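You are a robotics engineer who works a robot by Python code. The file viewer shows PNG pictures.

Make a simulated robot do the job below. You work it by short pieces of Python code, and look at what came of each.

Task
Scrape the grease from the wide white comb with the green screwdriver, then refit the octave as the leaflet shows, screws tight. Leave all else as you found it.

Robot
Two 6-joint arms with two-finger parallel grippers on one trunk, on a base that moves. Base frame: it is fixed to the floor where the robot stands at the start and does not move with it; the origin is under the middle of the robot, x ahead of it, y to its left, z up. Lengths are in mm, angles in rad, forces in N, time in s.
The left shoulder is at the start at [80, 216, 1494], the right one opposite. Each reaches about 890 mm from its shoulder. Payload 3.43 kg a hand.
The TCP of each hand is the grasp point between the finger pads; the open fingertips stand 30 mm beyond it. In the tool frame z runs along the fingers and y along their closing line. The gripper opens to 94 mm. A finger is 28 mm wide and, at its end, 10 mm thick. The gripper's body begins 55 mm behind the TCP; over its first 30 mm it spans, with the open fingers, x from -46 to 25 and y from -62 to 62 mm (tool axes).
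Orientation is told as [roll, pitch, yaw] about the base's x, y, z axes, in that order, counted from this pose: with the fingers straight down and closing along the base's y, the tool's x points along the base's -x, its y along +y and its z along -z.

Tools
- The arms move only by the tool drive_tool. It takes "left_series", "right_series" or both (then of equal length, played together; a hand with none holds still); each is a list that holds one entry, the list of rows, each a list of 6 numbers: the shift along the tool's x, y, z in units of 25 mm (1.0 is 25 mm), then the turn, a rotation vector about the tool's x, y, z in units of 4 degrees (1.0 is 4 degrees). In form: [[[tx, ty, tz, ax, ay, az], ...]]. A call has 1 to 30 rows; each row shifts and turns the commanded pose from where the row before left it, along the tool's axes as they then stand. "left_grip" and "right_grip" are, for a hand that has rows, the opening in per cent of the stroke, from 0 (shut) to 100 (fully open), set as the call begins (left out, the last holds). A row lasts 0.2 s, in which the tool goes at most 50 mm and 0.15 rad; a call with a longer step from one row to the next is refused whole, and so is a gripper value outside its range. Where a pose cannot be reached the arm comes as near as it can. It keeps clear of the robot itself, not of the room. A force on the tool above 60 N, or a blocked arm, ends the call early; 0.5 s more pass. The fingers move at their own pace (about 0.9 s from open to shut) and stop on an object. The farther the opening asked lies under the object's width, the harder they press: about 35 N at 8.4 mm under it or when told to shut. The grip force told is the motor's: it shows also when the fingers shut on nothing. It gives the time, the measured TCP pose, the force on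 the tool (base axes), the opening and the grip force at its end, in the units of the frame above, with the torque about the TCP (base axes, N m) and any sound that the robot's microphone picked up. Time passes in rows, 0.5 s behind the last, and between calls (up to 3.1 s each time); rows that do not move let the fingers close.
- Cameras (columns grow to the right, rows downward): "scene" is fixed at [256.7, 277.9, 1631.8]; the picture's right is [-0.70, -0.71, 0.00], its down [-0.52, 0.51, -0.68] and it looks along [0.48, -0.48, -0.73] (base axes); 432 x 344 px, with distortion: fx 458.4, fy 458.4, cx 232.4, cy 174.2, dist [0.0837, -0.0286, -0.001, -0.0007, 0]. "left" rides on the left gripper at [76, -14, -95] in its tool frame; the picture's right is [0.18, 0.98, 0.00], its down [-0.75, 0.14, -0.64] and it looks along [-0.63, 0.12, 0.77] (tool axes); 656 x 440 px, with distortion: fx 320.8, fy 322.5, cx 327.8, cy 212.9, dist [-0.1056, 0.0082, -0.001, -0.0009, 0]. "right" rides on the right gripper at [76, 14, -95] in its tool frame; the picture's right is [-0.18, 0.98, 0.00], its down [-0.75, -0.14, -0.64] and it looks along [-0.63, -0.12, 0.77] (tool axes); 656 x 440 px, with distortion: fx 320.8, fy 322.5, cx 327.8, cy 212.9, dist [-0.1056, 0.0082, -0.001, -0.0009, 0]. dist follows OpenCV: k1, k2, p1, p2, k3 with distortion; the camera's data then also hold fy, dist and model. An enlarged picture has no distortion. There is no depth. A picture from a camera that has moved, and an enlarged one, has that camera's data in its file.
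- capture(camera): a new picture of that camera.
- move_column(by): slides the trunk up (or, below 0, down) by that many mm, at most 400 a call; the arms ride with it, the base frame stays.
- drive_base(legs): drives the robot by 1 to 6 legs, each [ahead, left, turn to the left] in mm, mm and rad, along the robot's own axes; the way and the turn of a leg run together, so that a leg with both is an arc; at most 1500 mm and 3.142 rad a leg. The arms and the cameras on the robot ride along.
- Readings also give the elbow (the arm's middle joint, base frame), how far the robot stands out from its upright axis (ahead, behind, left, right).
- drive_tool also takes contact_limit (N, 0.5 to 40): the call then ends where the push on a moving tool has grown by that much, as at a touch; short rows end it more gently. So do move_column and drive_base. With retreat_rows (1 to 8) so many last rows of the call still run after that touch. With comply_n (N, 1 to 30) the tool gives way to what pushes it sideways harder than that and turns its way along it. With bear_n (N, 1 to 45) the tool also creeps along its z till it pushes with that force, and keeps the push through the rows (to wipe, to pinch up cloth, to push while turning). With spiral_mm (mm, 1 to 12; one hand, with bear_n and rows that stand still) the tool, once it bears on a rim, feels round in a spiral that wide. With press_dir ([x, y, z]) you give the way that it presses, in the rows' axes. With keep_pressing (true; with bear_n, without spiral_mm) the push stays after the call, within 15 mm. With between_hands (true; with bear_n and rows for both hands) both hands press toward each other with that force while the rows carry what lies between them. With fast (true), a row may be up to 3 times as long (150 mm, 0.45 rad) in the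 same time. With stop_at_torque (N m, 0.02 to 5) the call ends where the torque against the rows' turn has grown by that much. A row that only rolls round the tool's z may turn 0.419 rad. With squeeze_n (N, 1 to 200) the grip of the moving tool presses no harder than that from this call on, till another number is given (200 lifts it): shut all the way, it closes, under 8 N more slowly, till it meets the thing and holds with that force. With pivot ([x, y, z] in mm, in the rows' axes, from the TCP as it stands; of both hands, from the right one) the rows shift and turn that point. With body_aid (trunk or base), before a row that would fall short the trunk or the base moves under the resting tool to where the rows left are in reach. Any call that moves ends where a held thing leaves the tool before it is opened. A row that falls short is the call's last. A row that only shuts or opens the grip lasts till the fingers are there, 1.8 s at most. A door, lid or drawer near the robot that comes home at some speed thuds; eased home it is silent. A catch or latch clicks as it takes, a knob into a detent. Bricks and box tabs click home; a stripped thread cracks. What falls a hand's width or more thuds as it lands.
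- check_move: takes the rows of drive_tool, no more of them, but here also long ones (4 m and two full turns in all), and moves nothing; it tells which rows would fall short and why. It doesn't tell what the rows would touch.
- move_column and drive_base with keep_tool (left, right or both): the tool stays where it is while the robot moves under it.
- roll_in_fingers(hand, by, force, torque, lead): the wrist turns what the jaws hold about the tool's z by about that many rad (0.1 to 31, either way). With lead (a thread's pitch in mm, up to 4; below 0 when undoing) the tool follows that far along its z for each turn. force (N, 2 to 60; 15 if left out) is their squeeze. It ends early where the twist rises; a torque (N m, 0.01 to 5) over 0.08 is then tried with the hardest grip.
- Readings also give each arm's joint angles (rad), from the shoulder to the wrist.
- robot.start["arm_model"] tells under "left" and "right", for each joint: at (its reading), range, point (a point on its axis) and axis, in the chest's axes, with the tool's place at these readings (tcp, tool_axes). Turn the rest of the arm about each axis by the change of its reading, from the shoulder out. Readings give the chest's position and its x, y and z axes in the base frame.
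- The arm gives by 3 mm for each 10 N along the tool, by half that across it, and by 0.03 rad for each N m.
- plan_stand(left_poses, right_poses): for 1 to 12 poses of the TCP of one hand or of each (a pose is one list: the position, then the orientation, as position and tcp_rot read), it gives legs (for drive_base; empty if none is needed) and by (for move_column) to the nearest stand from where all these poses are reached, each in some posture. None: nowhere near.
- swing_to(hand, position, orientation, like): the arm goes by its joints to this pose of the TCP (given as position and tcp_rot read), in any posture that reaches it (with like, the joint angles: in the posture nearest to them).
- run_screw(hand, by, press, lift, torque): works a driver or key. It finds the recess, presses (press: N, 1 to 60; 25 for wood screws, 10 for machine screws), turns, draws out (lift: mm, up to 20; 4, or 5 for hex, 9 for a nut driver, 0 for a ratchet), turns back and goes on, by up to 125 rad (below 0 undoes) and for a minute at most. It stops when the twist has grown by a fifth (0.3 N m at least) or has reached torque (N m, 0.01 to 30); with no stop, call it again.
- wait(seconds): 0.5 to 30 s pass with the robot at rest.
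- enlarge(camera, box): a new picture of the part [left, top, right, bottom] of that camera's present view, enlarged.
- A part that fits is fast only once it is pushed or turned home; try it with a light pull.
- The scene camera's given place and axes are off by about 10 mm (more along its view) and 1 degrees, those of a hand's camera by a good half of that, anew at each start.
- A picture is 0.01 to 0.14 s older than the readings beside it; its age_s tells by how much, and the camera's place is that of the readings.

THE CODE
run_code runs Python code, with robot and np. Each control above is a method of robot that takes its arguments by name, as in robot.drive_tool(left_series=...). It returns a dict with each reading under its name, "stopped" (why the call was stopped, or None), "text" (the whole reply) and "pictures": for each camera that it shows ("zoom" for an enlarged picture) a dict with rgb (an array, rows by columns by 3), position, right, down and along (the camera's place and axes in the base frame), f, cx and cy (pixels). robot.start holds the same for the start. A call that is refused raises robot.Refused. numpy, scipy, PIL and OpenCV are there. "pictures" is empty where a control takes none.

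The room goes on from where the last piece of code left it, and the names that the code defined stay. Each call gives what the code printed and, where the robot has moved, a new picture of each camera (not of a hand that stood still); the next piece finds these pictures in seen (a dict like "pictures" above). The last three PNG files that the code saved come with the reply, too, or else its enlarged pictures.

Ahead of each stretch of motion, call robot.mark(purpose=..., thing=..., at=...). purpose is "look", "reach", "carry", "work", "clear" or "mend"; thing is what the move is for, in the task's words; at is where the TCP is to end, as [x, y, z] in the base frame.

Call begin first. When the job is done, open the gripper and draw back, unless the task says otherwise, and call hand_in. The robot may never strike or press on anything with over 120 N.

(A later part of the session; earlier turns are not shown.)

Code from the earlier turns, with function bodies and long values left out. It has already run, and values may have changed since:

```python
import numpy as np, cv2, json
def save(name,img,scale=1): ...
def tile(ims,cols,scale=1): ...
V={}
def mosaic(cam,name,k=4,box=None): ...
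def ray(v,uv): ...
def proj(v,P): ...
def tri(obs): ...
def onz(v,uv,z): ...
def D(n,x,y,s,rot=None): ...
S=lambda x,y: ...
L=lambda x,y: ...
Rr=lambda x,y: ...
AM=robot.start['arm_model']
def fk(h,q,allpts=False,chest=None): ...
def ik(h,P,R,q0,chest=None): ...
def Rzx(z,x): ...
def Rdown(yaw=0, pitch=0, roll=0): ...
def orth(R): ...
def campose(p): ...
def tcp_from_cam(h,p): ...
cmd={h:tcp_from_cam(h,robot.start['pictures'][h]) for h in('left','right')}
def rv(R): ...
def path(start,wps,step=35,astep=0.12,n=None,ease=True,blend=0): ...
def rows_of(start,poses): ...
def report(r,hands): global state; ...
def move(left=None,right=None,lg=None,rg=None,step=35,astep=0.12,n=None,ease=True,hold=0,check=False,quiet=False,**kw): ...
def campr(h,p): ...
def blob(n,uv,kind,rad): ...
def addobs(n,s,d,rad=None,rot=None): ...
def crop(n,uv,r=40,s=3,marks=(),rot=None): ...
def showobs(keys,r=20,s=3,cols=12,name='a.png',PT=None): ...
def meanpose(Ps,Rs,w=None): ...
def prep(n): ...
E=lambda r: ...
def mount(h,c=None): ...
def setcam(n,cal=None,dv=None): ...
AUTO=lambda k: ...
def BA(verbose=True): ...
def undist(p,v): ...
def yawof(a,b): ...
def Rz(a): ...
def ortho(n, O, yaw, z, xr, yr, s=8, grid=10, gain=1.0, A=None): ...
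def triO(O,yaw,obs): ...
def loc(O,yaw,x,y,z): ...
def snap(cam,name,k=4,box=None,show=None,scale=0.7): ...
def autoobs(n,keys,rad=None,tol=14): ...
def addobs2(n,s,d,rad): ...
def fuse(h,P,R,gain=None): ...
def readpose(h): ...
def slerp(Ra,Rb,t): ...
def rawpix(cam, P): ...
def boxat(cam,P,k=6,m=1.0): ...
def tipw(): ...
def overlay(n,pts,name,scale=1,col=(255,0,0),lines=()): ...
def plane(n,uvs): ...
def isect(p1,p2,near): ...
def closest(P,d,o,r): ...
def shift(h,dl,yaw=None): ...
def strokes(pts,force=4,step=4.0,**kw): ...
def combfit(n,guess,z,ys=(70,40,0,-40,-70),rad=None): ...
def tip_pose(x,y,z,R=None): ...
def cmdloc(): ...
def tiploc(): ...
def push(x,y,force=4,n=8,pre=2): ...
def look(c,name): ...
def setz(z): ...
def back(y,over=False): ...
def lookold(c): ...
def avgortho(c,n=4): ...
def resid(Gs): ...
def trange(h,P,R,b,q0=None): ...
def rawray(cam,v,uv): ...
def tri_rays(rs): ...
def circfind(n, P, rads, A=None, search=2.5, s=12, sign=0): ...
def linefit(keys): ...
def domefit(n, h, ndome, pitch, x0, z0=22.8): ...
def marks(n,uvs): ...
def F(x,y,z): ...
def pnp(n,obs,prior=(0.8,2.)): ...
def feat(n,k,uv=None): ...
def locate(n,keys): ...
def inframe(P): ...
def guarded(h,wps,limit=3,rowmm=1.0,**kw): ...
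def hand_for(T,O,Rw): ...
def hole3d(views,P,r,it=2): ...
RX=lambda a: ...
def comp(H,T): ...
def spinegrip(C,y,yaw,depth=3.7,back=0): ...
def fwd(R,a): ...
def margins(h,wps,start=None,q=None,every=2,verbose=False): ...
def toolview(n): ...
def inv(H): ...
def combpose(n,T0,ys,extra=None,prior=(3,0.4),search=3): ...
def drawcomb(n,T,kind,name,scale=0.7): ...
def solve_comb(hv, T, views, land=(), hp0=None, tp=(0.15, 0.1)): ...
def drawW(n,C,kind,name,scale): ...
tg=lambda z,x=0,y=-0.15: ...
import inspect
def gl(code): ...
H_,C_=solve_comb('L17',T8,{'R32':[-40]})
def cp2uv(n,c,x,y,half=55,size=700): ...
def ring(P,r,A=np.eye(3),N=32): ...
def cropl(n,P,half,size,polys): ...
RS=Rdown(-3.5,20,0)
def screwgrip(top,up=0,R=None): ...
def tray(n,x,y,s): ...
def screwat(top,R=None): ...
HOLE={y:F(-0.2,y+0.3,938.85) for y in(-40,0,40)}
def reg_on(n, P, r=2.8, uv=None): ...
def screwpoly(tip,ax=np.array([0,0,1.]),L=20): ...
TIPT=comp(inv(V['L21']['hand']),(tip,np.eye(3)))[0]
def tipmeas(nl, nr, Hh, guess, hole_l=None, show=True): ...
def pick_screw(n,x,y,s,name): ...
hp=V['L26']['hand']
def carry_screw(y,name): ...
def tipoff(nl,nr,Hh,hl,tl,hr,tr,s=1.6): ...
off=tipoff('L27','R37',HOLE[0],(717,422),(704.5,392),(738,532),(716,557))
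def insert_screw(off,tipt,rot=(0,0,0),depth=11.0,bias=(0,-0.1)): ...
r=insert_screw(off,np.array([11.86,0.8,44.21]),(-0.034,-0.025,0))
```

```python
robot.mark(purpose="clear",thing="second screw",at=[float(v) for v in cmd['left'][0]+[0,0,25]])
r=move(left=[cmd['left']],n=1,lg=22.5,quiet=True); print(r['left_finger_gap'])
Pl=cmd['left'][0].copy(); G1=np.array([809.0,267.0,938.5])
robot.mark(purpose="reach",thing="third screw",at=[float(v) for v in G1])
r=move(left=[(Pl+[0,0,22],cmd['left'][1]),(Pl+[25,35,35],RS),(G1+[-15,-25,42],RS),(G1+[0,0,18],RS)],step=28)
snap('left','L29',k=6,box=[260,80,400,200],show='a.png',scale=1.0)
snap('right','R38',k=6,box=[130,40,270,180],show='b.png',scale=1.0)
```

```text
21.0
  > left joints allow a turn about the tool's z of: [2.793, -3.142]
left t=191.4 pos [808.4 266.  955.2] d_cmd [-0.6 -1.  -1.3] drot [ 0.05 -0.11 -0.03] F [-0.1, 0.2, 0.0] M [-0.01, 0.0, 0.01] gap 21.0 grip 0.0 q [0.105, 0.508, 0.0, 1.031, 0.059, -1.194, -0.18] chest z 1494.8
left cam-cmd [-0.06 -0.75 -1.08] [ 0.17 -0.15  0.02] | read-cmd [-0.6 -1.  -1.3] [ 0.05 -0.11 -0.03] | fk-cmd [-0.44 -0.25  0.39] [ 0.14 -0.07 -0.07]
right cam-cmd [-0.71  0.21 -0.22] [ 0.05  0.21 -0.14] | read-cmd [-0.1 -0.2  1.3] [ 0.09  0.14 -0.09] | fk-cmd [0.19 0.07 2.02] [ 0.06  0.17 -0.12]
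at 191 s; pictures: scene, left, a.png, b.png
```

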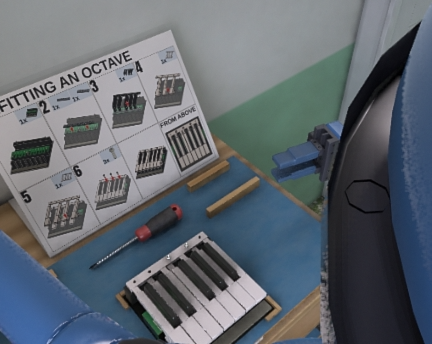

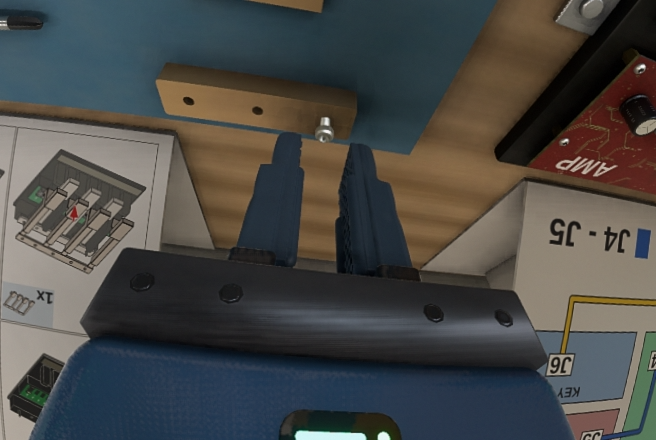

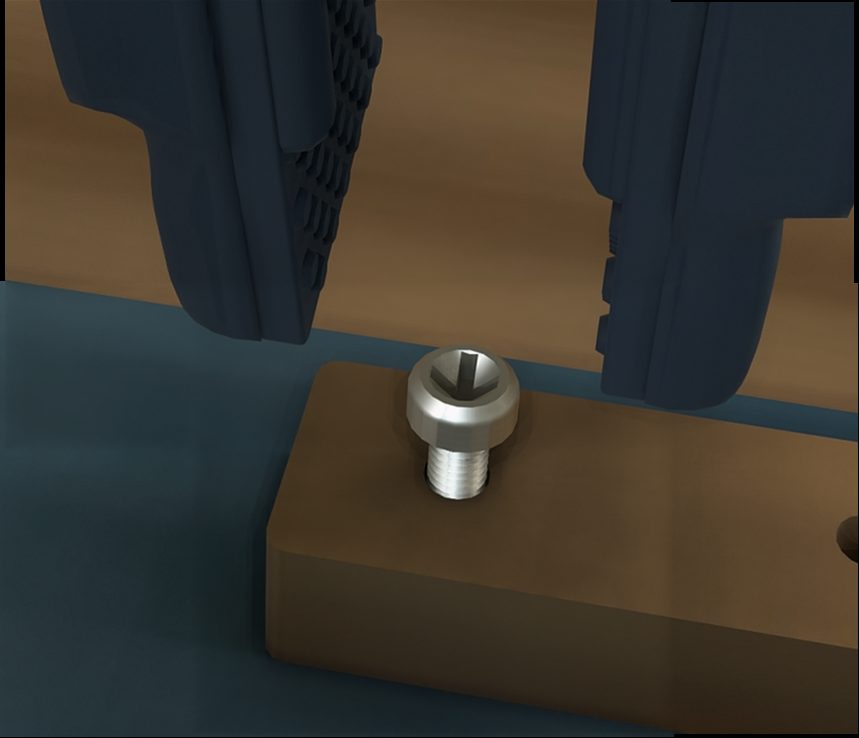

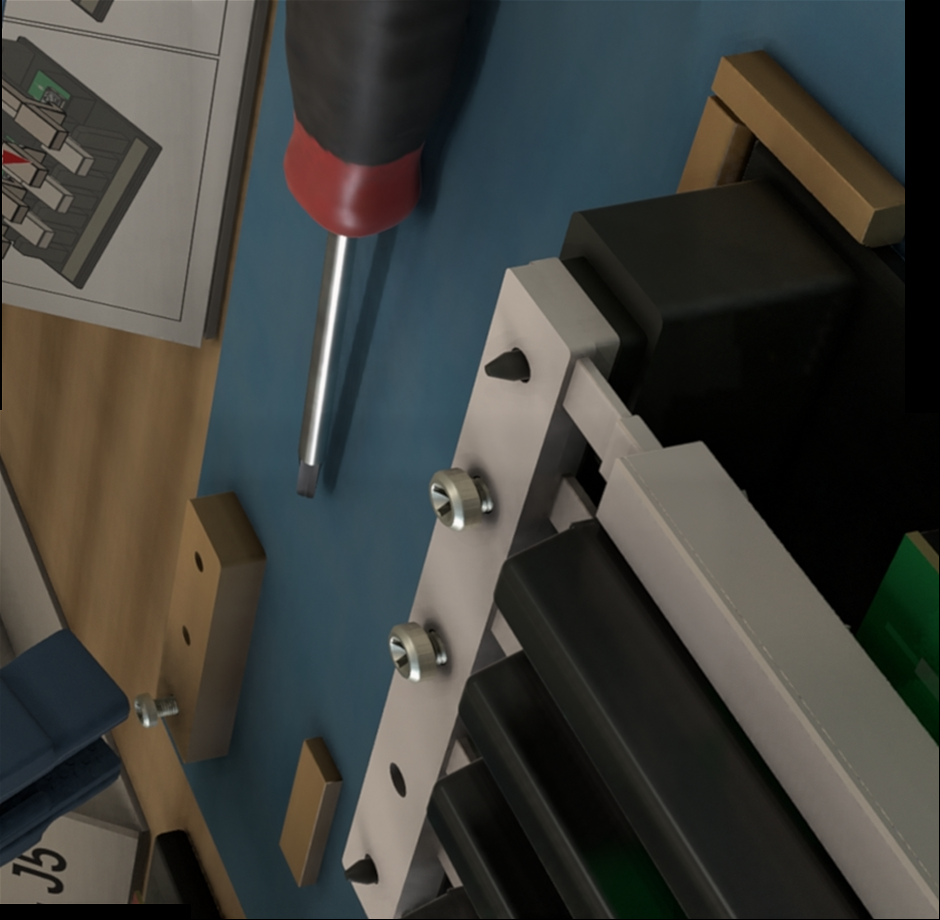

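```python
r=pick_screw('L29',465,375,1.0,"third screw")
snap('left','L30',k=6,box=[270,100,390,220],show='c.png',scale=0.8)
ok=(not r['stopped']) and abs(r['left_wrist_force'][2])<2.5
if ok:
    hp=V['L30']['hand']; fuse('left',hp[0],cmd['left'][1],0.5)
    r=move(left=[cmd['left']],n=1,lg=0,quiet=True,squeeze_n=200); print(r['left_finger_gap'],r['left_grasp_force'])
    if r['left_finger_gap']>7 and r['left_grasp_force']>30:
        r=carry_screw(40,"third screw")
        snap('left','L31',k=6,box=[290,90,370,170],show='a.png',scale=1.6)
        snap('right','R39',k=6,box=[175,30,245,100],show='b.png',scale=1.6)
```

```text
top [815.05 265.57 913.5 ] move [  0.25  -0.18 -18.  ]
  > left joints allow a turn about the tool's z of: [2.793, -3.142]
left t=192.8 pos [808.6 266.2 937.3] d_cmd [-0.65 -0.62 -1.2 ] drot [ 0.15 -0.12  0.01] F [-0.2, -0.1, 0.1] M [0.01, 0.03, -0.02] gap 21.0 grip 0.2 q [0.103, 0.52, 0.0, 0.955, 0.059, -1.129, -0.182] chest z 1494.9
left cam-cmd [-0.43 -0.83 -0.63] [ 0.17 -0.12 -0.01] | read-cmd [-0.65 -0.62 -1.2 ] [ 0.15 -0.12  0.01] | fk-cmd [-0.59 -1.02  0.95] [ 0.2  -0.12 -0.08]
7.7 34.9
  > left joints allow a turn about the tool's z of: [3.142, -2.618]
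left t=197.4 pos [662.9  74.8 987.5] d_cmd [-1.14 -0.05 -1.1 ] drot [ 0.15 -0.12  0.01] F [-0.6, 0.0, -0.9] M [0.01, -0.01, 0.02] gap 7.7 grip 35.5 q [-0.349, 0.131, 0.0, 1.684, -0.101, -1.48, 0.279] chest z 1494.8
left cam-cmd [-1.22 -0.68 -1.03] [ 0.16 -0.12 -0.02] | read-cmd [-1.14 -0.05 -1.1 ] [ 0.15 -0.12  0.01] | fk-cmd [-0.56 -0.09  0.35] [ 0.2  -0.07 -0.02]
right cam-cmd [-0.71  0.11 -0.22] [ 0.06  0.21 -0.14] | read-cmd [ 0.  -0.3  1.3] [ 0.09  0.14 -0.09] | fk-cmd [ 0.19 -0.03  2.02] [ 0.06  0.17 -0.12]
at 197 s; pictures: scene, left, c.png, a.png, b.png
```

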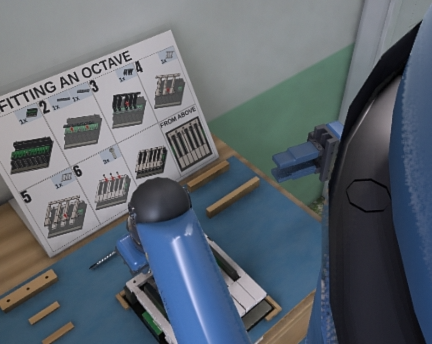

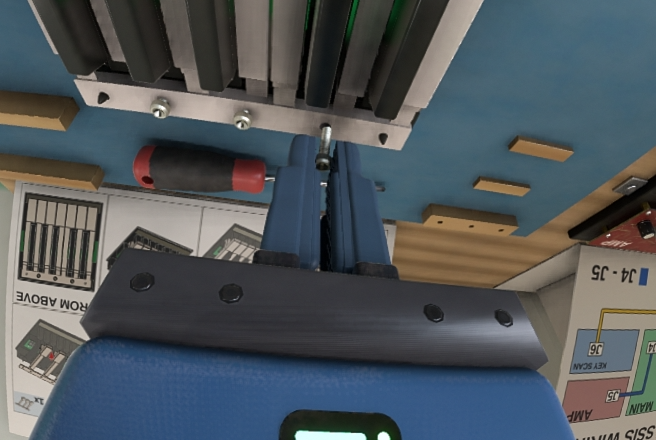

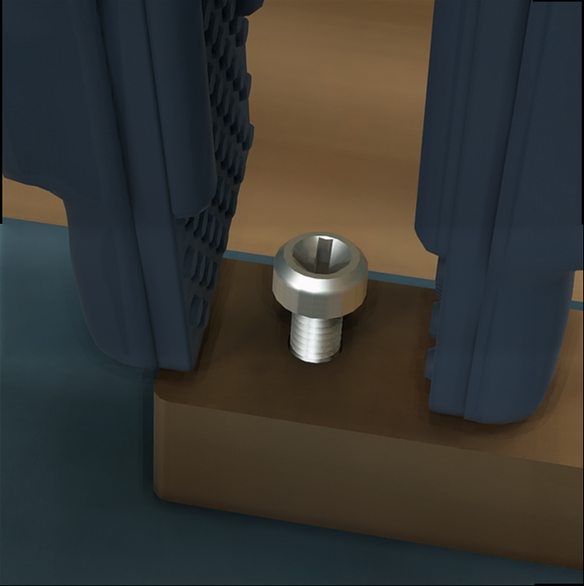

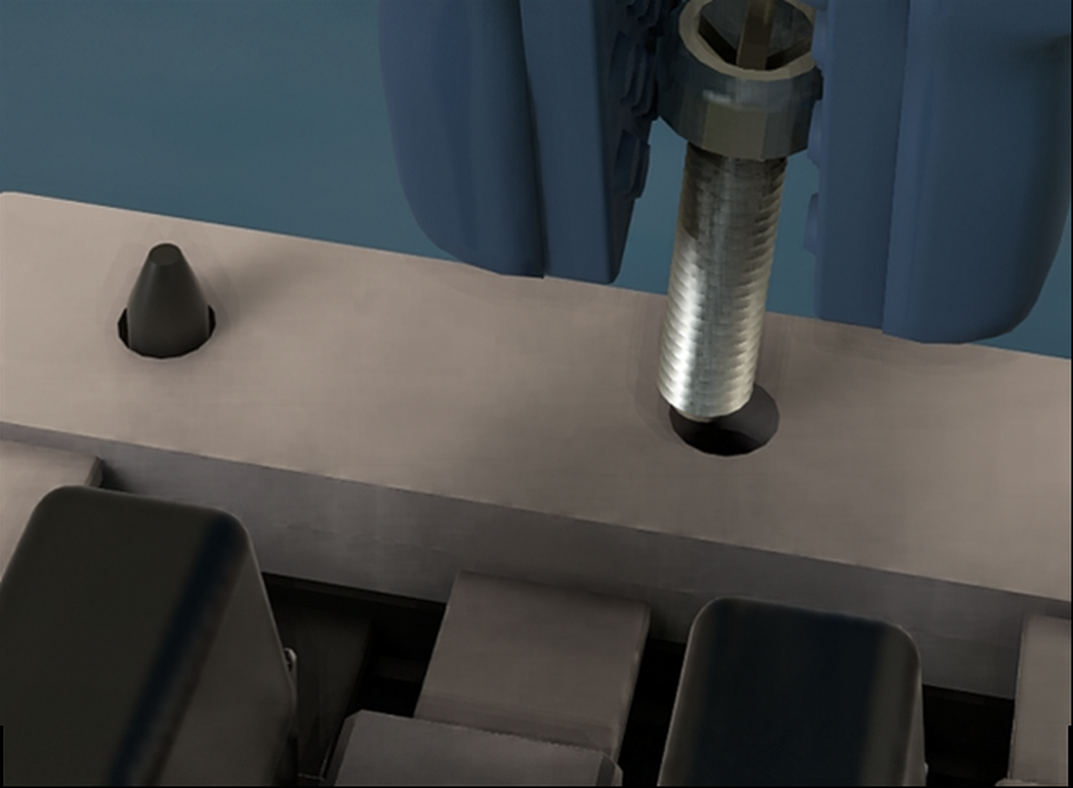

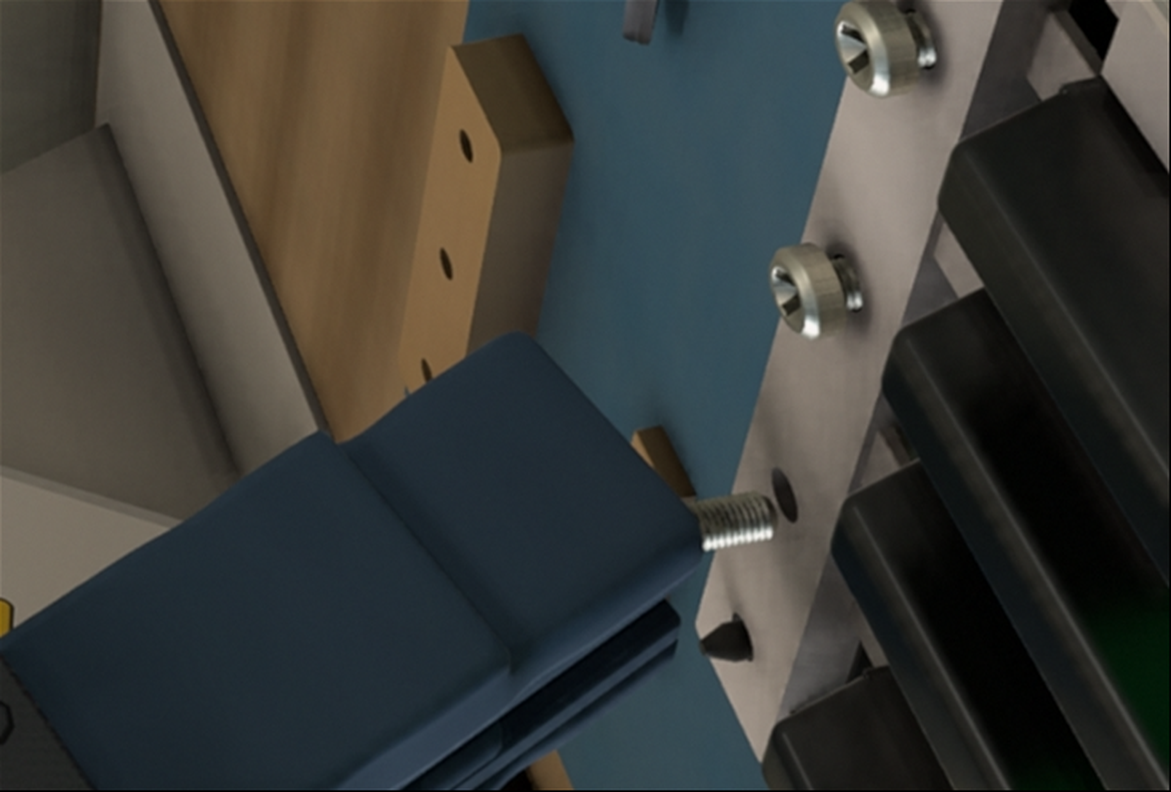

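```python
off=tipoff('L31','R39',HOLE[40],(724,419),(705,386),(784.5,495),(764,516.5))
```

```text
[-0.27  0.16  0.01] [0.06 0.24 0.07]
tip-hole [-1.14  1.06  3.07] [0.16, 0.16] tool [11.41  0.85 44.48]
at 197 s; pictures: a.png
```

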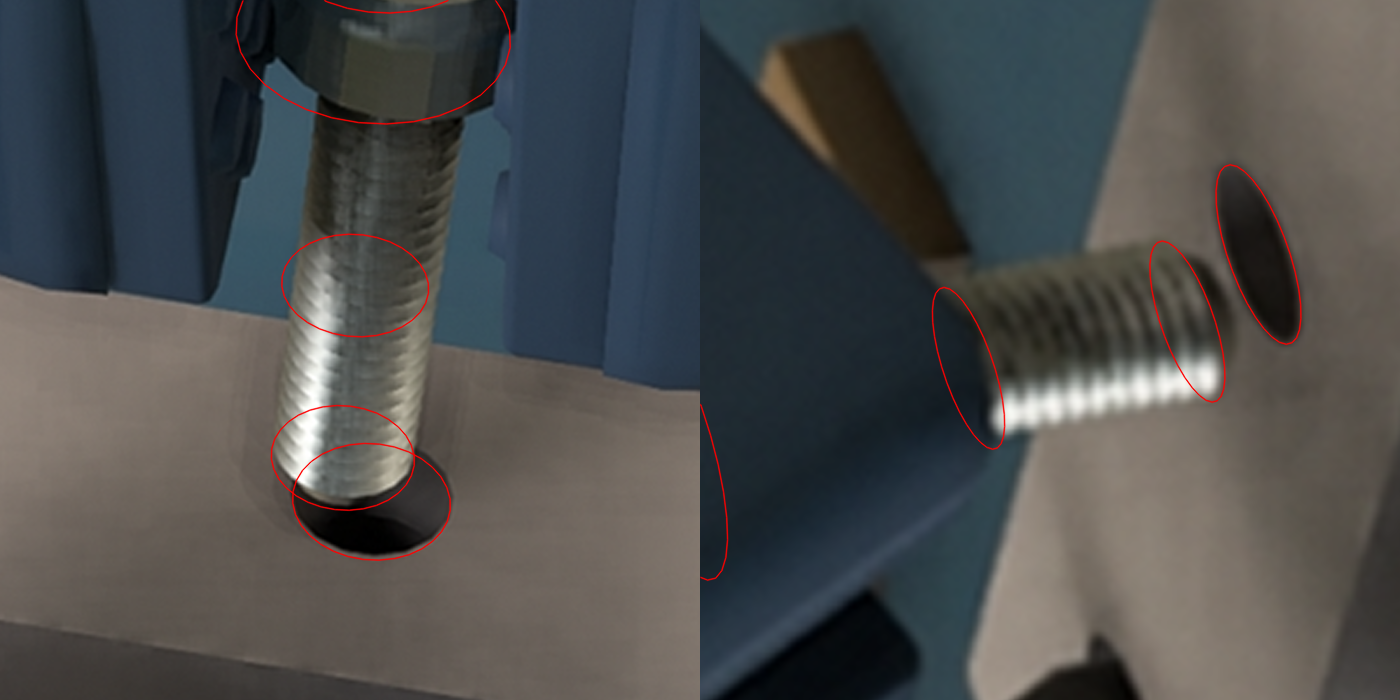

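```python
r=insert_screw(off,np.array([11.41,0.85,44.48]),(-0.034,-0.02,0),depth=10.8,bias=(0,0.2))
snap('left','L32',k=6,box=[290,90,370,190],show='a.png',scale=1.3)
```

```text
> left joints allow a turn about the tool's z of: [3.142, -2.618]
left t=200.1 pos [663.7  75.2 973.6] d_cmd [-0.57 -0.34 -1.02] drot [ 0.12  0.22 -0.14] F [0.8, -0.3, -0.2] M [0.0, 0.02, 0.03] gap 7.7 grip 35.2 q [-0.335, 0.113, 0.0, 1.656, -0.072, -1.407, 0.278] chest z 1494.8
left cam-cmd [-1.55 -0.94 -0.81] [ 0.05  0.1  -0.03] | read-cmd [-0.57 -0.34 -1.02] [ 0.12  0.22 -0.14] | fk-cmd [-0.37 -0.48 -0.36] [0.21 0.15 0.01]
at 200 s; pictures: scene, left, a.png
```

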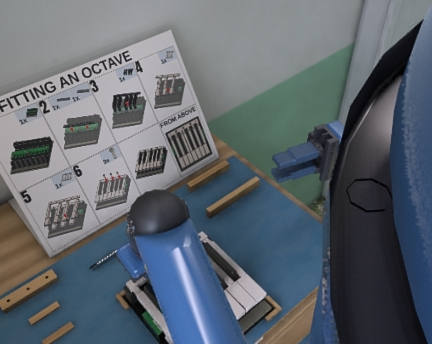

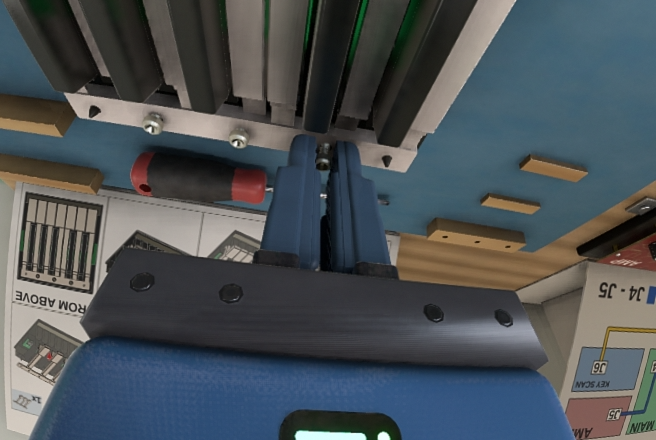

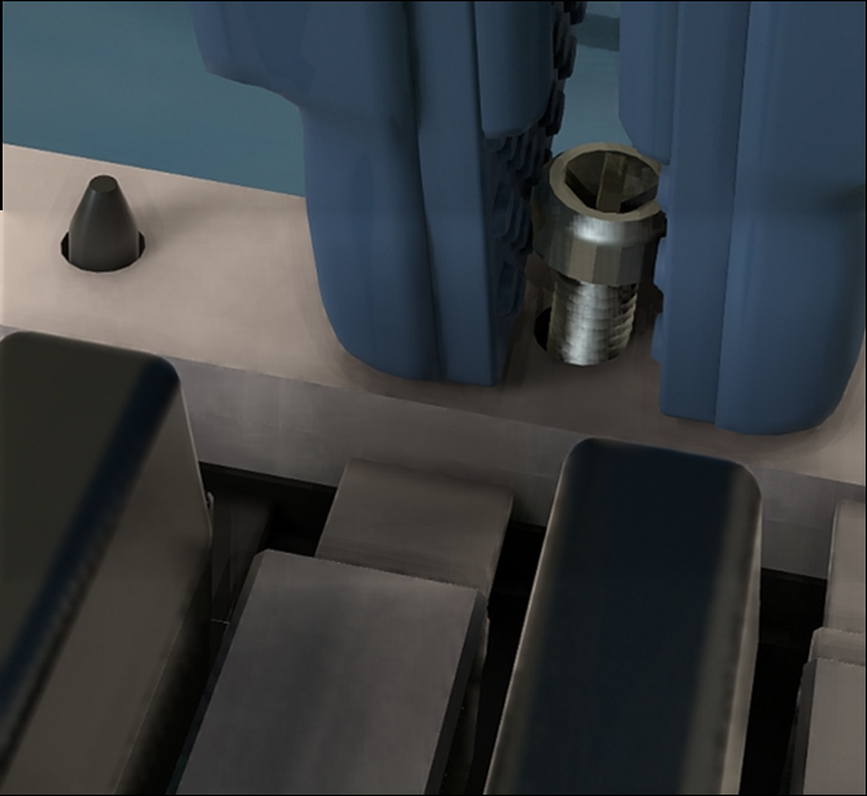

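```python
snap('left','L33',k=6,box=[110,130,410,230],show='a.png',scale=0.9)
V['L17']['hand']=H_ if False else V['L17']['hand']
im1=ortho('L15',np.array([773,30,0.]),0,908,(-35,35),(-115,115),s=5,grid=10)
im2=ortho('S21',np.array([773,30,0.]),0,908,(-35,35),(-115,115),s=5,grid=10)
im3=ortho('L33',np.array([773,30,0.]),0,908,(-35,35),(-115,115),s=5,grid=10)
im4=ortho('S1',np.array([773,30,0.]),0,908,(-35,35),(-115,115),s=5,grid=10)
save('b.png',np.vstack([im1,im4,im3]))
```

```text
left cam-cmd [-1.55 -0.94 -0.81] [ 0.05  0.1  -0.03] | read-cmd [-0.57 -0.34 -1.02] [ 0.12  0.22 -0.14] | fk-cmd [-0.37 -0.48 -0.36] [0.21 0.15 0.01]
at 200 s; pictures: a.png, b.png
```

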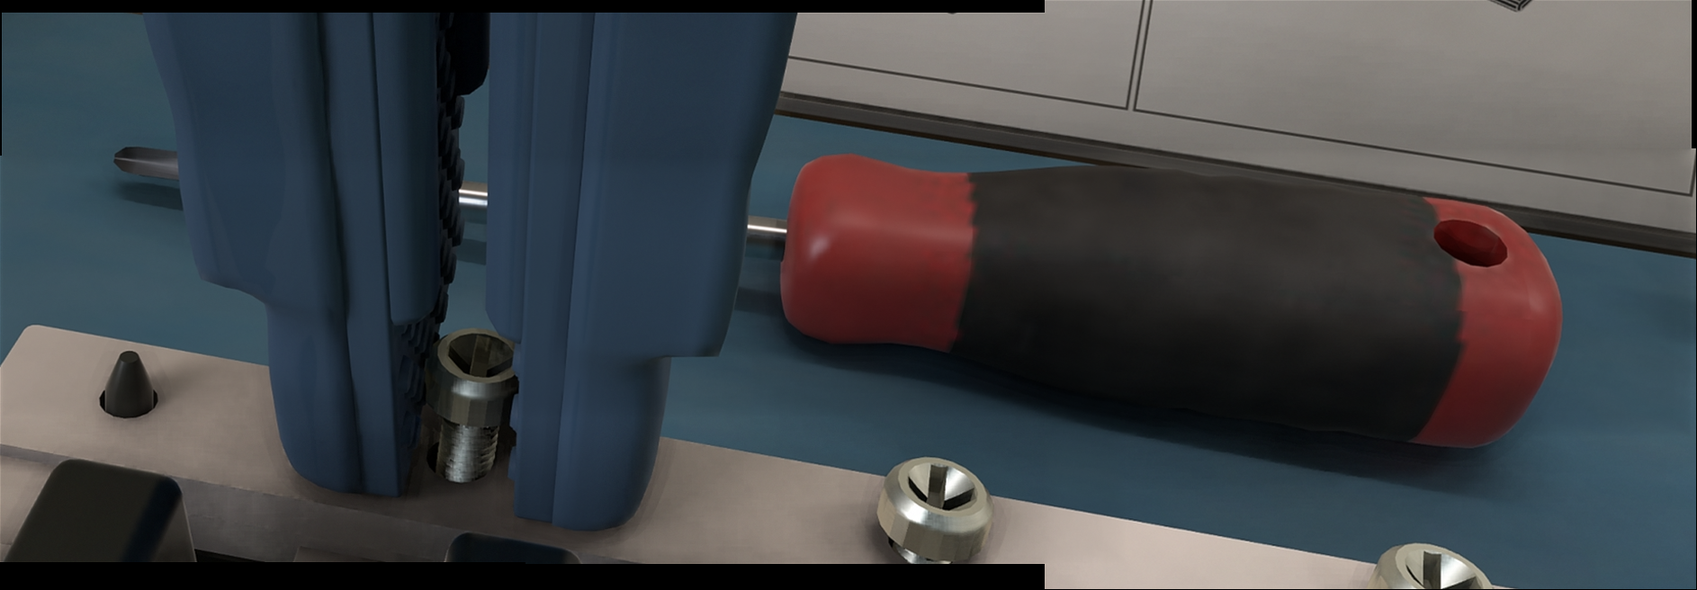

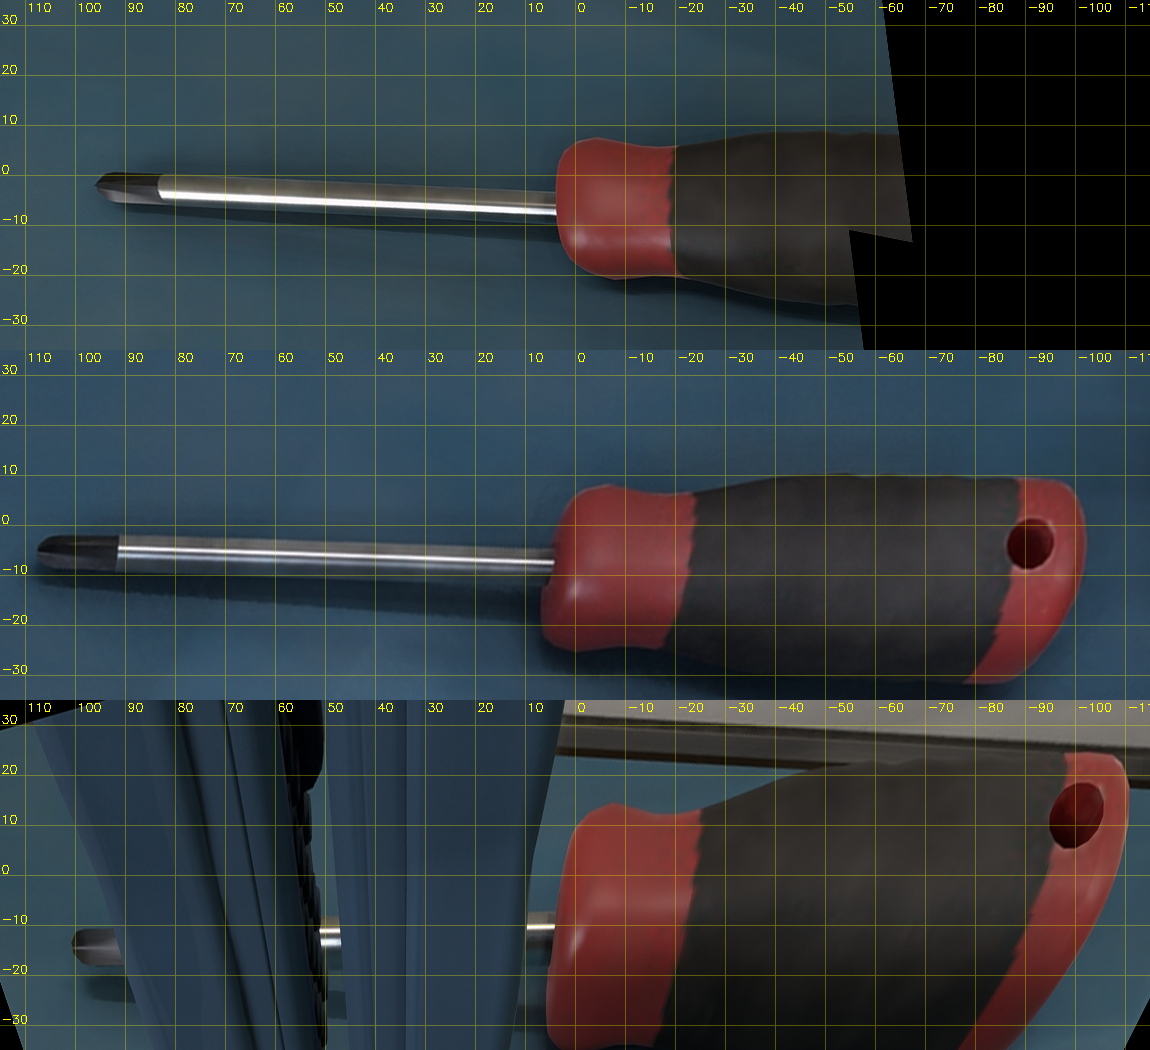

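```python
def o2w(px,py,O=(773,30),z=908,xr=35,yr=115,s=5): return np.array([O[0]+xr-py/s,O[1]+yr-px/s,z])
# shaft centre points in ortho pictures -> pixel rays
pl=[]
for n,pts in(('L15',[(160,189),(555,207)]),('S1',[(120,554-350),(553,562-350)]),):
    o=V[n]['position']; a,b=[o2w(*p) for p in pts]; nn=np.cross(a-o,b-o); pl.append((nn/np.linalg.norm(nn),o))
V['R38']['hand']=V['R30']['hand']; setcam('R38')
for n,pts,s in(('R38',[(342,240),(309,462)],1.0),('L33',[(140,161),(768,232)],0.9)):
    o,a=ray(V[n],D(n,*pts[0],s)[1]); _,b=ray(V[n],D(n,*pts[1],s)[1]); nn=np.cross(a,b); pl.append((nn/np.linalg.norm(nn),o))
def axpt(y):
    A=np.array([[p[0][0],p[0][2]] for p in pl]); b=np.array([p[0]@p[1]-p[0][1]*y for p in pl]); s=np.linalg.lstsq(A,b,rcond=None)[0]; print('res',A@s-b); return np.array([s[0],y,s[1]])
pa,pb=axpt(125),axpt(40); AXd=(pa-pb)/np.linalg.norm(pa-pb); print(pa,pb,AXd)
RT=pa+AXd*(135.8-pa[1])/AXd[1]; print(RT)
def sideview(n,tip,ax,L=215,s=5,h=25):
    o=V[n]['position']; w=o-tip; w=w-ax*(w@ax); w/=np.linalg.norm(w); A=np.c_[np.cross(ax,w),ax,w]
    print(n,'view dir',w)
    return ortho(n,tip,0,0,(-h,h),(-L,10),s=s,grid=10,A=A,gain=1.3)
save('a.png',np.vstack([sideview(n,RT,AXd) for n in('S1','L15','R30','L33')]))
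```

```text
res [ 0.09 -0.13 -0.03  0.02]
res [-0.16  0.24  0.54  0.45]
[774.75 125.   897.68] [769.12  40.   902.77] [ 0.07  1.   -0.06]
[775.46 135.8  897.04]
S1 view dir [-0.58  0.09  0.81]
L15 view dir [-0.37  0.08  0.93]
R30 view dir [-0.85  0.09  0.53]
L33 view dir [-0.84  0.09  0.53]
at 200 s; pictures: a.png
```

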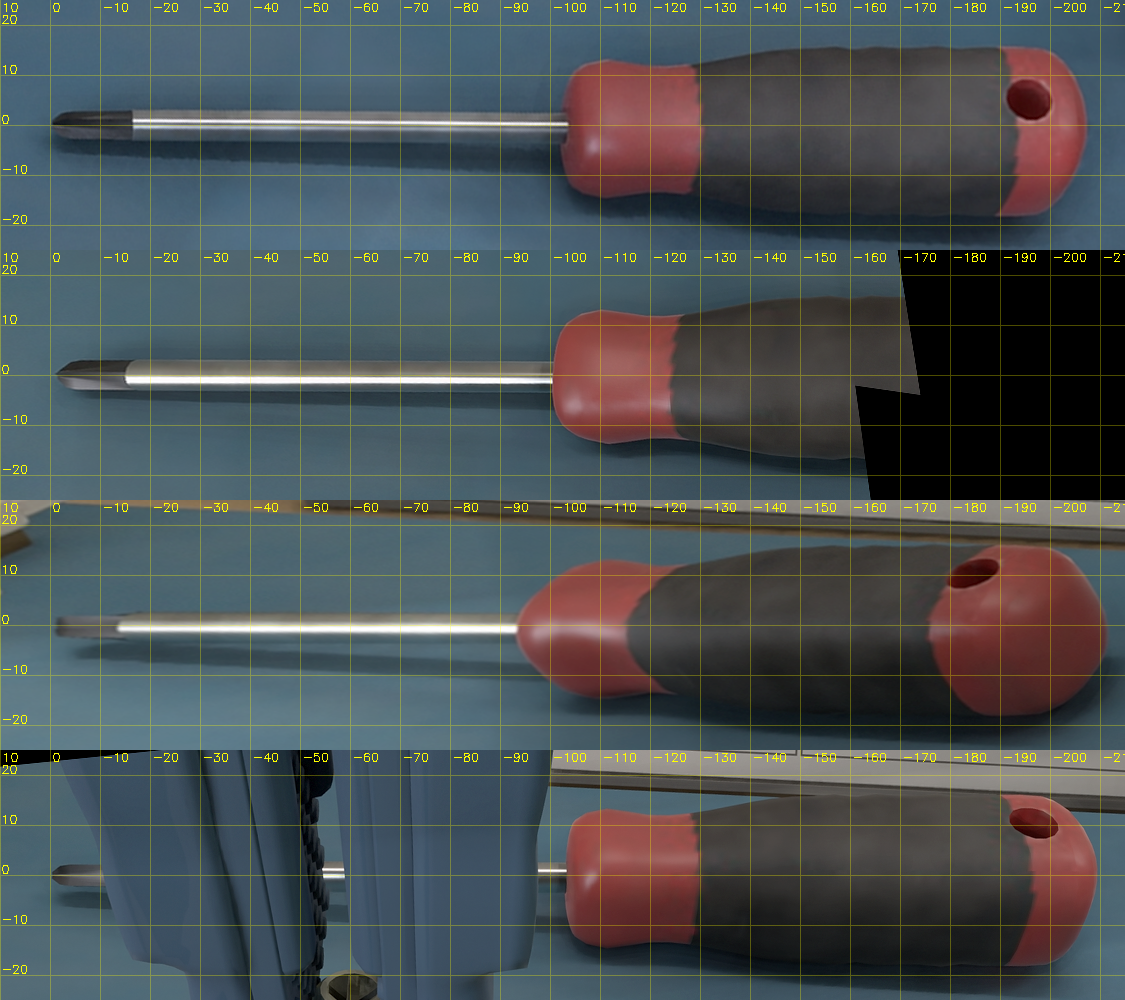

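```python
print(AM['right']['range'])
Pax=RT-AXd*114; print(Pax)
yawD=np.degrees(np.arctan2(-AXd[0],AXd[1])); print(yawD)
for b in(135,100,70,40):
    out=[]
    for pit in(0,5,8,12):
        Rl_=fwd(Rdown(90+yawD),pit); P_=Pax-Rl_@[0,0,23]
        q,e=ik('left',P_,Rl_,[-0.3,0.5,0,1,0,-1.4,1.8],chest=np.array([b,0,1494.])); out.append((pit,round(e,1),round(q[3],2),round(q[5],2)))
    print('pick b',b,out)
    for zc in(1494,1508):
      out=[]
      for y in(-40,0,40):
        for z in(1103,1120):
            q,e=ik('right',HOLE[y]*[1,1,0]+[0,0,z],Rdown(20),[0.4,-0.3,0,1.4,0,-1.8,0],chest=np.array([b,0,zc*1.])); out.append((y,z,round(e,1),round(q[3],2),round(q[5],2)))
      print('  screw',zc,out)
```

```text
[[-1.8675, 1.8675], [-1.15192, 2.16421], [0.0, 0.0], [0.03491, 2.56563], [-2.86234, 2.86234], [-2.00713, 2.00713], [-3.00197, 3.00197]]
[767.94  22.25 903.83]
-3.7909343020681603
pick b 135 [(0, np.float64(3.8), np.float64(0.22), np.float64(-1.12)), (5, np.float64(0.0), np.float64(0.57), np.float64(-1.22)), (8, np.float64(0.0), np.float64(0.69), np.float64(-1.23)), (12, np.float64(0.0), np.float64(0.81), np.float64(-1.21))]
  screw 1494 [(-40, 1103, np.float64(13.2), np.float64(1.6), np.float64(-2.01)), (-40, 1120, np.float64(22.9), np.float64(1.64), np.float64(-2.01)), (0, 1103, np.float64(5.3), np.float64(1.5), np.float64(-2.01)), (0, 1120, np.float64(15.1), np.float64(1.53), np.float64(-2.01)), (40, 1103, np.float64(0.0), np.float64(1.39), np.float64(-1.98)), (40, 1120, np.float64(4.9), np.float64(1.42), np.float64(-2.01))]
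  screw 1508 [(-40, 1103, np.float64(5.0), np.float64(1.57), np.float64(-2.01)), (-40, 1120, np.float64(14.9), np.float64(1.61), np.float64(-2.01)), (0, 1103, np.float64(0.0), np.float64(1.48), np.float64(-1.99)), (0, 1120, np.float64(7.0), np.float64(1.51), np.float64(-2.01)), (40, 1103, np.float64(0.0), np.float64(1.37), np.float64(-1.95)), (40, 1120, np.float64(0.0), np.float64(1.4), np.float64(-1.99))]
pick b 100 [(0, np.float64(25.4), np.float64(0.22), np.float64(-1.06)), (5, np.float64(13.7), np.float64(0.22), np.float64(-1.01)), (8, np.float64(7.0), np.float64(0.22), np.float64(-0.98)), (12, np.float64(0.0), np.float64(0.38), np.float64(-1.01))]
  screw 1494 [(-40, 1103, np.float64(0.1), np.float64(1.45), np.float64(-2.01)), (-40, 1120, np.float64(10.0), np.float64(1.47), np.float64(-2.01)), (0, 1103, np.float64(0.0), np.float64(1.35), np.float64(-1.97)), (0, 1120, np.float64(0.6), np.float64(1.38), np.float64(-2.01)), (40, 1103, np.float64(0.0), np.float64(1.23), np.float64(-1.91)), (40, 1120, np.float64(0.0), np.float64(1.26), np.float64(-1.96))]
  screw 1508 [(-40, 1103, np.float64(0.0), np.float64(1.42), np.float64(-1.97)), (-40, 1120, np.float64(1.8), np.float64(1.45), np.float64(-2.01)), (0, 1103, np.float64(0.0), np.float64(1.32), np.float64(-1.93)), (0, 1120, np.float64(0.0), np.float64(1.35), np.float64(-1.97)), (40, 1103, np.float64(0.0), np.float64(1.21), np.float64(-1.88)), (40, 1120, np.float64(0.0), np.float64(1.24), np.float64(-1.92))]
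pick b 70 [(0, np.float64(44.4), np.float64(0.22), np.float64(-1.02)), (5, np.float64(32.9), np.float64(0.22), np.float64(-0.96)), (8, np.float64(26.2), np.float64(0.22), np.float64(-0.93)), (12, np.float64(17.6), np.float64(0.22), np.float64(-0.88))]
  screw 1494 [(-40, 1103, np.float64(0.0), np.float64(1.3), np.float64(-1.95)), (-40, 1120, np.float64(0.0), np.float64(1.33), np.float64(-1.99)), (0, 1103, np.float64(0.0), np.float64(1.2), np.float64(-1.9)), (0, 1120, np.float64(0.0), np.float64(1.23), np.float64(-1.94)), (40, 1103, np.float64(0.0), np.float64(1.07), np.float64(-1.84)), (40, 1120, np.float64(0.0), np.float64(1.11), np.float64(-1.88))]
  screw 1508 [(-40, 1103, np.float64(0.0), np.float64(1.28), np.float64(-1.91)), (-40, 1120, np.float64(0.0), np.float64(1.31), np.float64(-1.95)), (0, 1103, np.float64(0.0), np.float64(1.17), np.float64(-1.86)), (0, 1120, np.float64(0.0), np.float64(1.21), np.float64(-1.91)), (40, 1103, np.float64(0.0), np.float64(1.04), np.float64(-1.8)), (40, 1120, np.float64(0.0), np.float64(1.08), np.float64(-1.85))]
pick b 40 [(0, np.float64(63.9), np.float64(0.22), np.float64(-0.97)), (5, np.float64(52.5), np.float64(0.22), np.float64(-0.92)), (8, np.float64(46.0), np.float64(0.22), np.float64(-0.88)), (12, np.float64(37.6), np.float64(0.22), np.float64(-0.84))]
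  screw 1494 [(-40, 1103, np.float64(0.0), np.float64(1.14), np.float64(-1.87)), (-40, 1120, np.float64(0.0), np.float64(1.17), np.float64(-1.92)), (0, 1103, np.float64(0.0), np.float64(1.03), np.float64(-1.82)), (0, 1120, np.float64(0.0), np.float64(1.06), np.float64(-1.86)), (40, 1103, np.float64(0.0), np.float64(0.87), np.float64(-1.74)), (40, 1120, np.float64(0.0), np.float64(0.91), np.float64(-1.79))]
  screw 1508 [(-40, 1103, np.float64(0.0), np.float64(1.11), np.float64(-1.84)), (-40, 1120, np.float64(0.0), np.float64(1.15), np.float64(-1.88)), (0, 1103, np.float64(0.0), np.float64(0.99), np.float64(-1.78)), (0, 1120, np.float64(0.0), np.float64(1.03), np.float64(-1.83)), (40, 1103, np.float64(0.0), np.float64(0.83), np.float64(-1.7)), (40, 1120, np.float64(0.0), np.float64(0.88), np.float64(-1.75))]
at 200 s; pictures: none, as the robot has not moved
```

```python
pb2=RT-AXd*180-1.0*np.array([0.7,0,0.7]); AXd=(RT-pb2)/np.linalg.norm(RT-pb2); print(AXd,RT)
RD0=Rzx(AXd,[-1,0,0]) if False else None
def frame_zx(z,x):
    z=np.array(z,float)/np.linalg.norm(z); x=np.array(x,float); x=x-z*(x@z); x/=np.linalg.norm(x); return np.c_[x,np.cross(z,x),z]
DRV0=(RT.copy(),frame_zx(AXd,[-1,0,0]))
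zl=np.array([np.sin(np.radians(7)),0,-np.cos(np.radians(7))]); zl=zl-AXd*(zl@AXd); 
RLd=frame_zx(zl,-AXd); GLd=(RT-AXd*118-RLd@[0,0,23.5],RLd); print(GLd)
Pl,Rl=cmd['left']
wl=[(Pl+[0,0,22],Rl),(Pl+[30,-15,35],slerp(Rl,RLd,0.3)),(GLd[0]+[-12,6,62],slerp(Rl,RLd,0.92)),(GLd[0]+[0,0,35],RLd)]
margins('left',wl+[GLd])
DT=comp(inv(GLd),DRV0)
DH=(np.array([750,140,1015.]),frame_zx([0.07,1,0],[-1,0,0]))
HLd=comp(DH,inv(DT)); HRd=(DH[0]-DH[1][:,2]*165,DH[1]); HRpre=(DH[0]-DH[1][:,2]*255,DH[1]); print(HLd[0],HRd[0],HRpre[0])
margins('left',[(GLd[0]+[0,0,30],RLd),HLd],start=GLd,q=[-0.3,0.5,0,1,0,-1.4,1.8])
margins('right',[HRpre,HRd])
```

```text
[ 0.07  1.   -0.06] [775.46 135.8  897.04]
(array([764.45,  19.77, 926.9 ]), array([[-0.07, -0.99,  0.12],
       [-1.  ,  0.06, -0.06],
       [ 0.06, -0.12, -0.99]]))
left err 0.0 min [-0.35  0.11  0.    0.7  -0.09 -1.57  0.27] max [-0.33  0.66  0.    1.69  0.02 -1.23  1.83]
[ 739.     22.48 1038.34] [ 738.48  -24.6  1015.  ] [ 732.19 -114.38 1015.  ]
left err 0.0 min [-0.37  0.54  0.    0.87 -0.03 -1.7   1.84] max [-0.34  0.62  0.    1.28  0.02 -1.36  1.86]
right err 10.4 min [ 0.03  0.08  0.    0.22  1.49 -1.7  -0.65] max [ 0.42  0.71  0.    1.36  1.59 -1.5  -0.13]
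at 200 s; pictures: none, as the robot has not moved
```

```python
for x_,z_,ax_ in((700,1035,0.07),(700,1035,0.2),(690,1035,0.14),(680,1040,0.14)):
    DH=(np.array([x_+165*ax_,130,z_*1.]),frame_zx([ax_,1,0],[-1,0,0]))
    HLd=comp(DH,inv(DT)); HRd=(DH[0]-DH[1][:,2]*165,DH[1]); HRpre=(DH[0]-DH[1][:,2]*255,DH[1]); print(HLd[0],HRd[0],HRpre[0])
    margins('left',[(GLd[0]+[0,0,30],RLd),HLd],start=GLd,q=[-0.3,0.5,0,1,0,-1.4,1.8])
    margins('right',[HRpre,HRd])
```

```text
[ 700.55   12.48 1058.34] [ 700.03  -34.6  1035.  ] [ 693.74 -124.38 1035.  ]
left err 0.0 min [-0.41  0.45  0.    0.76 -0.04 -1.82  1.83] max [-0.34  0.64  0.    1.48  0.02 -1.28  1.9 ]
right err 0.0 min [ 0.05  0.02  0.    0.77  1.51 -1.73 -0.37] max [ 0.48  0.44  0.    1.47  1.58 -1.55 -0.09]
[ 707.14   14.84 1058.34] [ 700.64  -31.8  1035.  ] [ 682.99 -120.05 1035.  ]
left err 0.0 min [-0.4   0.46  0.    0.76 -0.02 -1.81  1.76] max [-0.34  0.64  0.    1.46  0.02 -1.28  1.83]
right err 0.0 min [ 0.04  0.01  0.    0.94  1.56 -1.71 -0.3 ] max [ 0.48  0.33  0.    1.48  1.62 -1.42 -0.09]
[ 693.99   13.52 1058.34] [ 690.22  -33.41 1035.  ] [ 677.74 -122.54 1035.  ]
left err 0.0 min [-0.41  0.43  0.    0.77 -0.03 -1.83  1.83] max [-0.34  0.64  0.    1.51  0.02 -1.28  1.84]
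right err 0.0 min [ 0.05  0.08  0.    0.93  1.54 -1.7  -0.3 ] max [ 0.41  0.33  0.    1.37  1.6  -1.48 -0.13]
[ 683.99   13.52 1063.34] [ 680.22  -33.41 1040.  ] [ 667.74 -122.54 1040.  ]
left err 0.0 min [-0.42  0.41  0.    0.77 -0.03 -1.86  1.83] max [-0.34  0.64  0.    1.56  0.02 -1.28  1.84]
right err 0.0 min [ 0.05  0.07  0.    1.02  1.54 -1.7  -0.26] max [ 0.41  0.29  0.    1.38  1.59 -1.48 -0.12]
at 200 s; pictures: none, as the robot has not moved
```

```python
DH=(np.array([690+165*0.14,130,1035.]),frame_zx([0.14,1,0],[-1,0,0]))
hp=V['L32']['hand']; fuse('left',hp[0],cmd['left'][1],0.5)
robot.mark(purpose="clear",thing="third screw",at=[float(v) for v in cmd['left'][0]+[0,0,22]])
r=move(left=[cmd['left']],n=1,lg=22.5,quiet=True); print(r['left_finger_gap'])
Pl,Rl=cmd['left']
r=move(left=[(Pl+[0,0,20],Rl)],n=2,ease=False,quiet=True) if False else r
wl=[(Pl+[0,0,24],Rl),(Pl+[30,-15,38],slerp(Rl,RLd,0.3)),(GLd[0]+[-12,6,62],slerp(Rl,RLd,0.92)),(GLd[0]+[0,0,38],RLd)]
pp=path(cmd['left'],wl,step=25,astep=0.13)
k=[i for i,(p,_) in enumerate(pp) if p[2]>Pl[2]+20][0]+1; print(k,len(pp))
r=robot.drive_tool(left_series=[rows_of(cmd['left'],pp[:k])]); cmd['left']=pp[k-1]
robot.mark(purpose="reach",thing="red screwdriver",at=[float(v) for v in GLd[0]])
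r=robot.drive_tool(left_series=[rows_of(cmd['left'],pp[k:])],left_grip=39); cmd['left']=pp[-1]; report(r,['left'])
snap('left','L34',k=4,box=[150,0,500,280],show='a.png',scale=0.8)
snap('right','R40',k=6,box=[130,20,270,180],show='b.png',scale=1.0)
```

```text
21.0
2 16
  > left joints allow a turn about the tool's z of: [4.712, -1.047]
left t=205.0 pos [765.   19.7 964.4] d_cmd [ 0.55 -0.07 -0.5 ] drot [-0.    0.18  0.18] F [-0.6, 0.6, 0.7] M [-0.01, -0.02, -0.02] gap 36.9 grip 0.1 q [-0.337, 0.618, 0.0, 0.902, 0.021, -1.389, 1.841] chest z 1494.9
left cam-cmd [-0.41  0.16 -1.05] [0.05 0.07 0.21] | read-cmd [ 0.55 -0.07 -0.5 ] [-0.    0.18  0.18] | fk-cmd [ 0.06 -0.87  0.19] [0.04 0.06 0.13]
right cam-cmd [-0.71  0.01 -0.21] [ 0.06  0.21 -0.14] | read-cmd [-0.1 -0.3  1.2] [ 0.09  0.14 -0.09] | fk-cmd [ 0.19 -0.13  2.12] [ 0.06  0.17 -0.12]
at 205 s; pictures: scene, left, a.png, b.png
```

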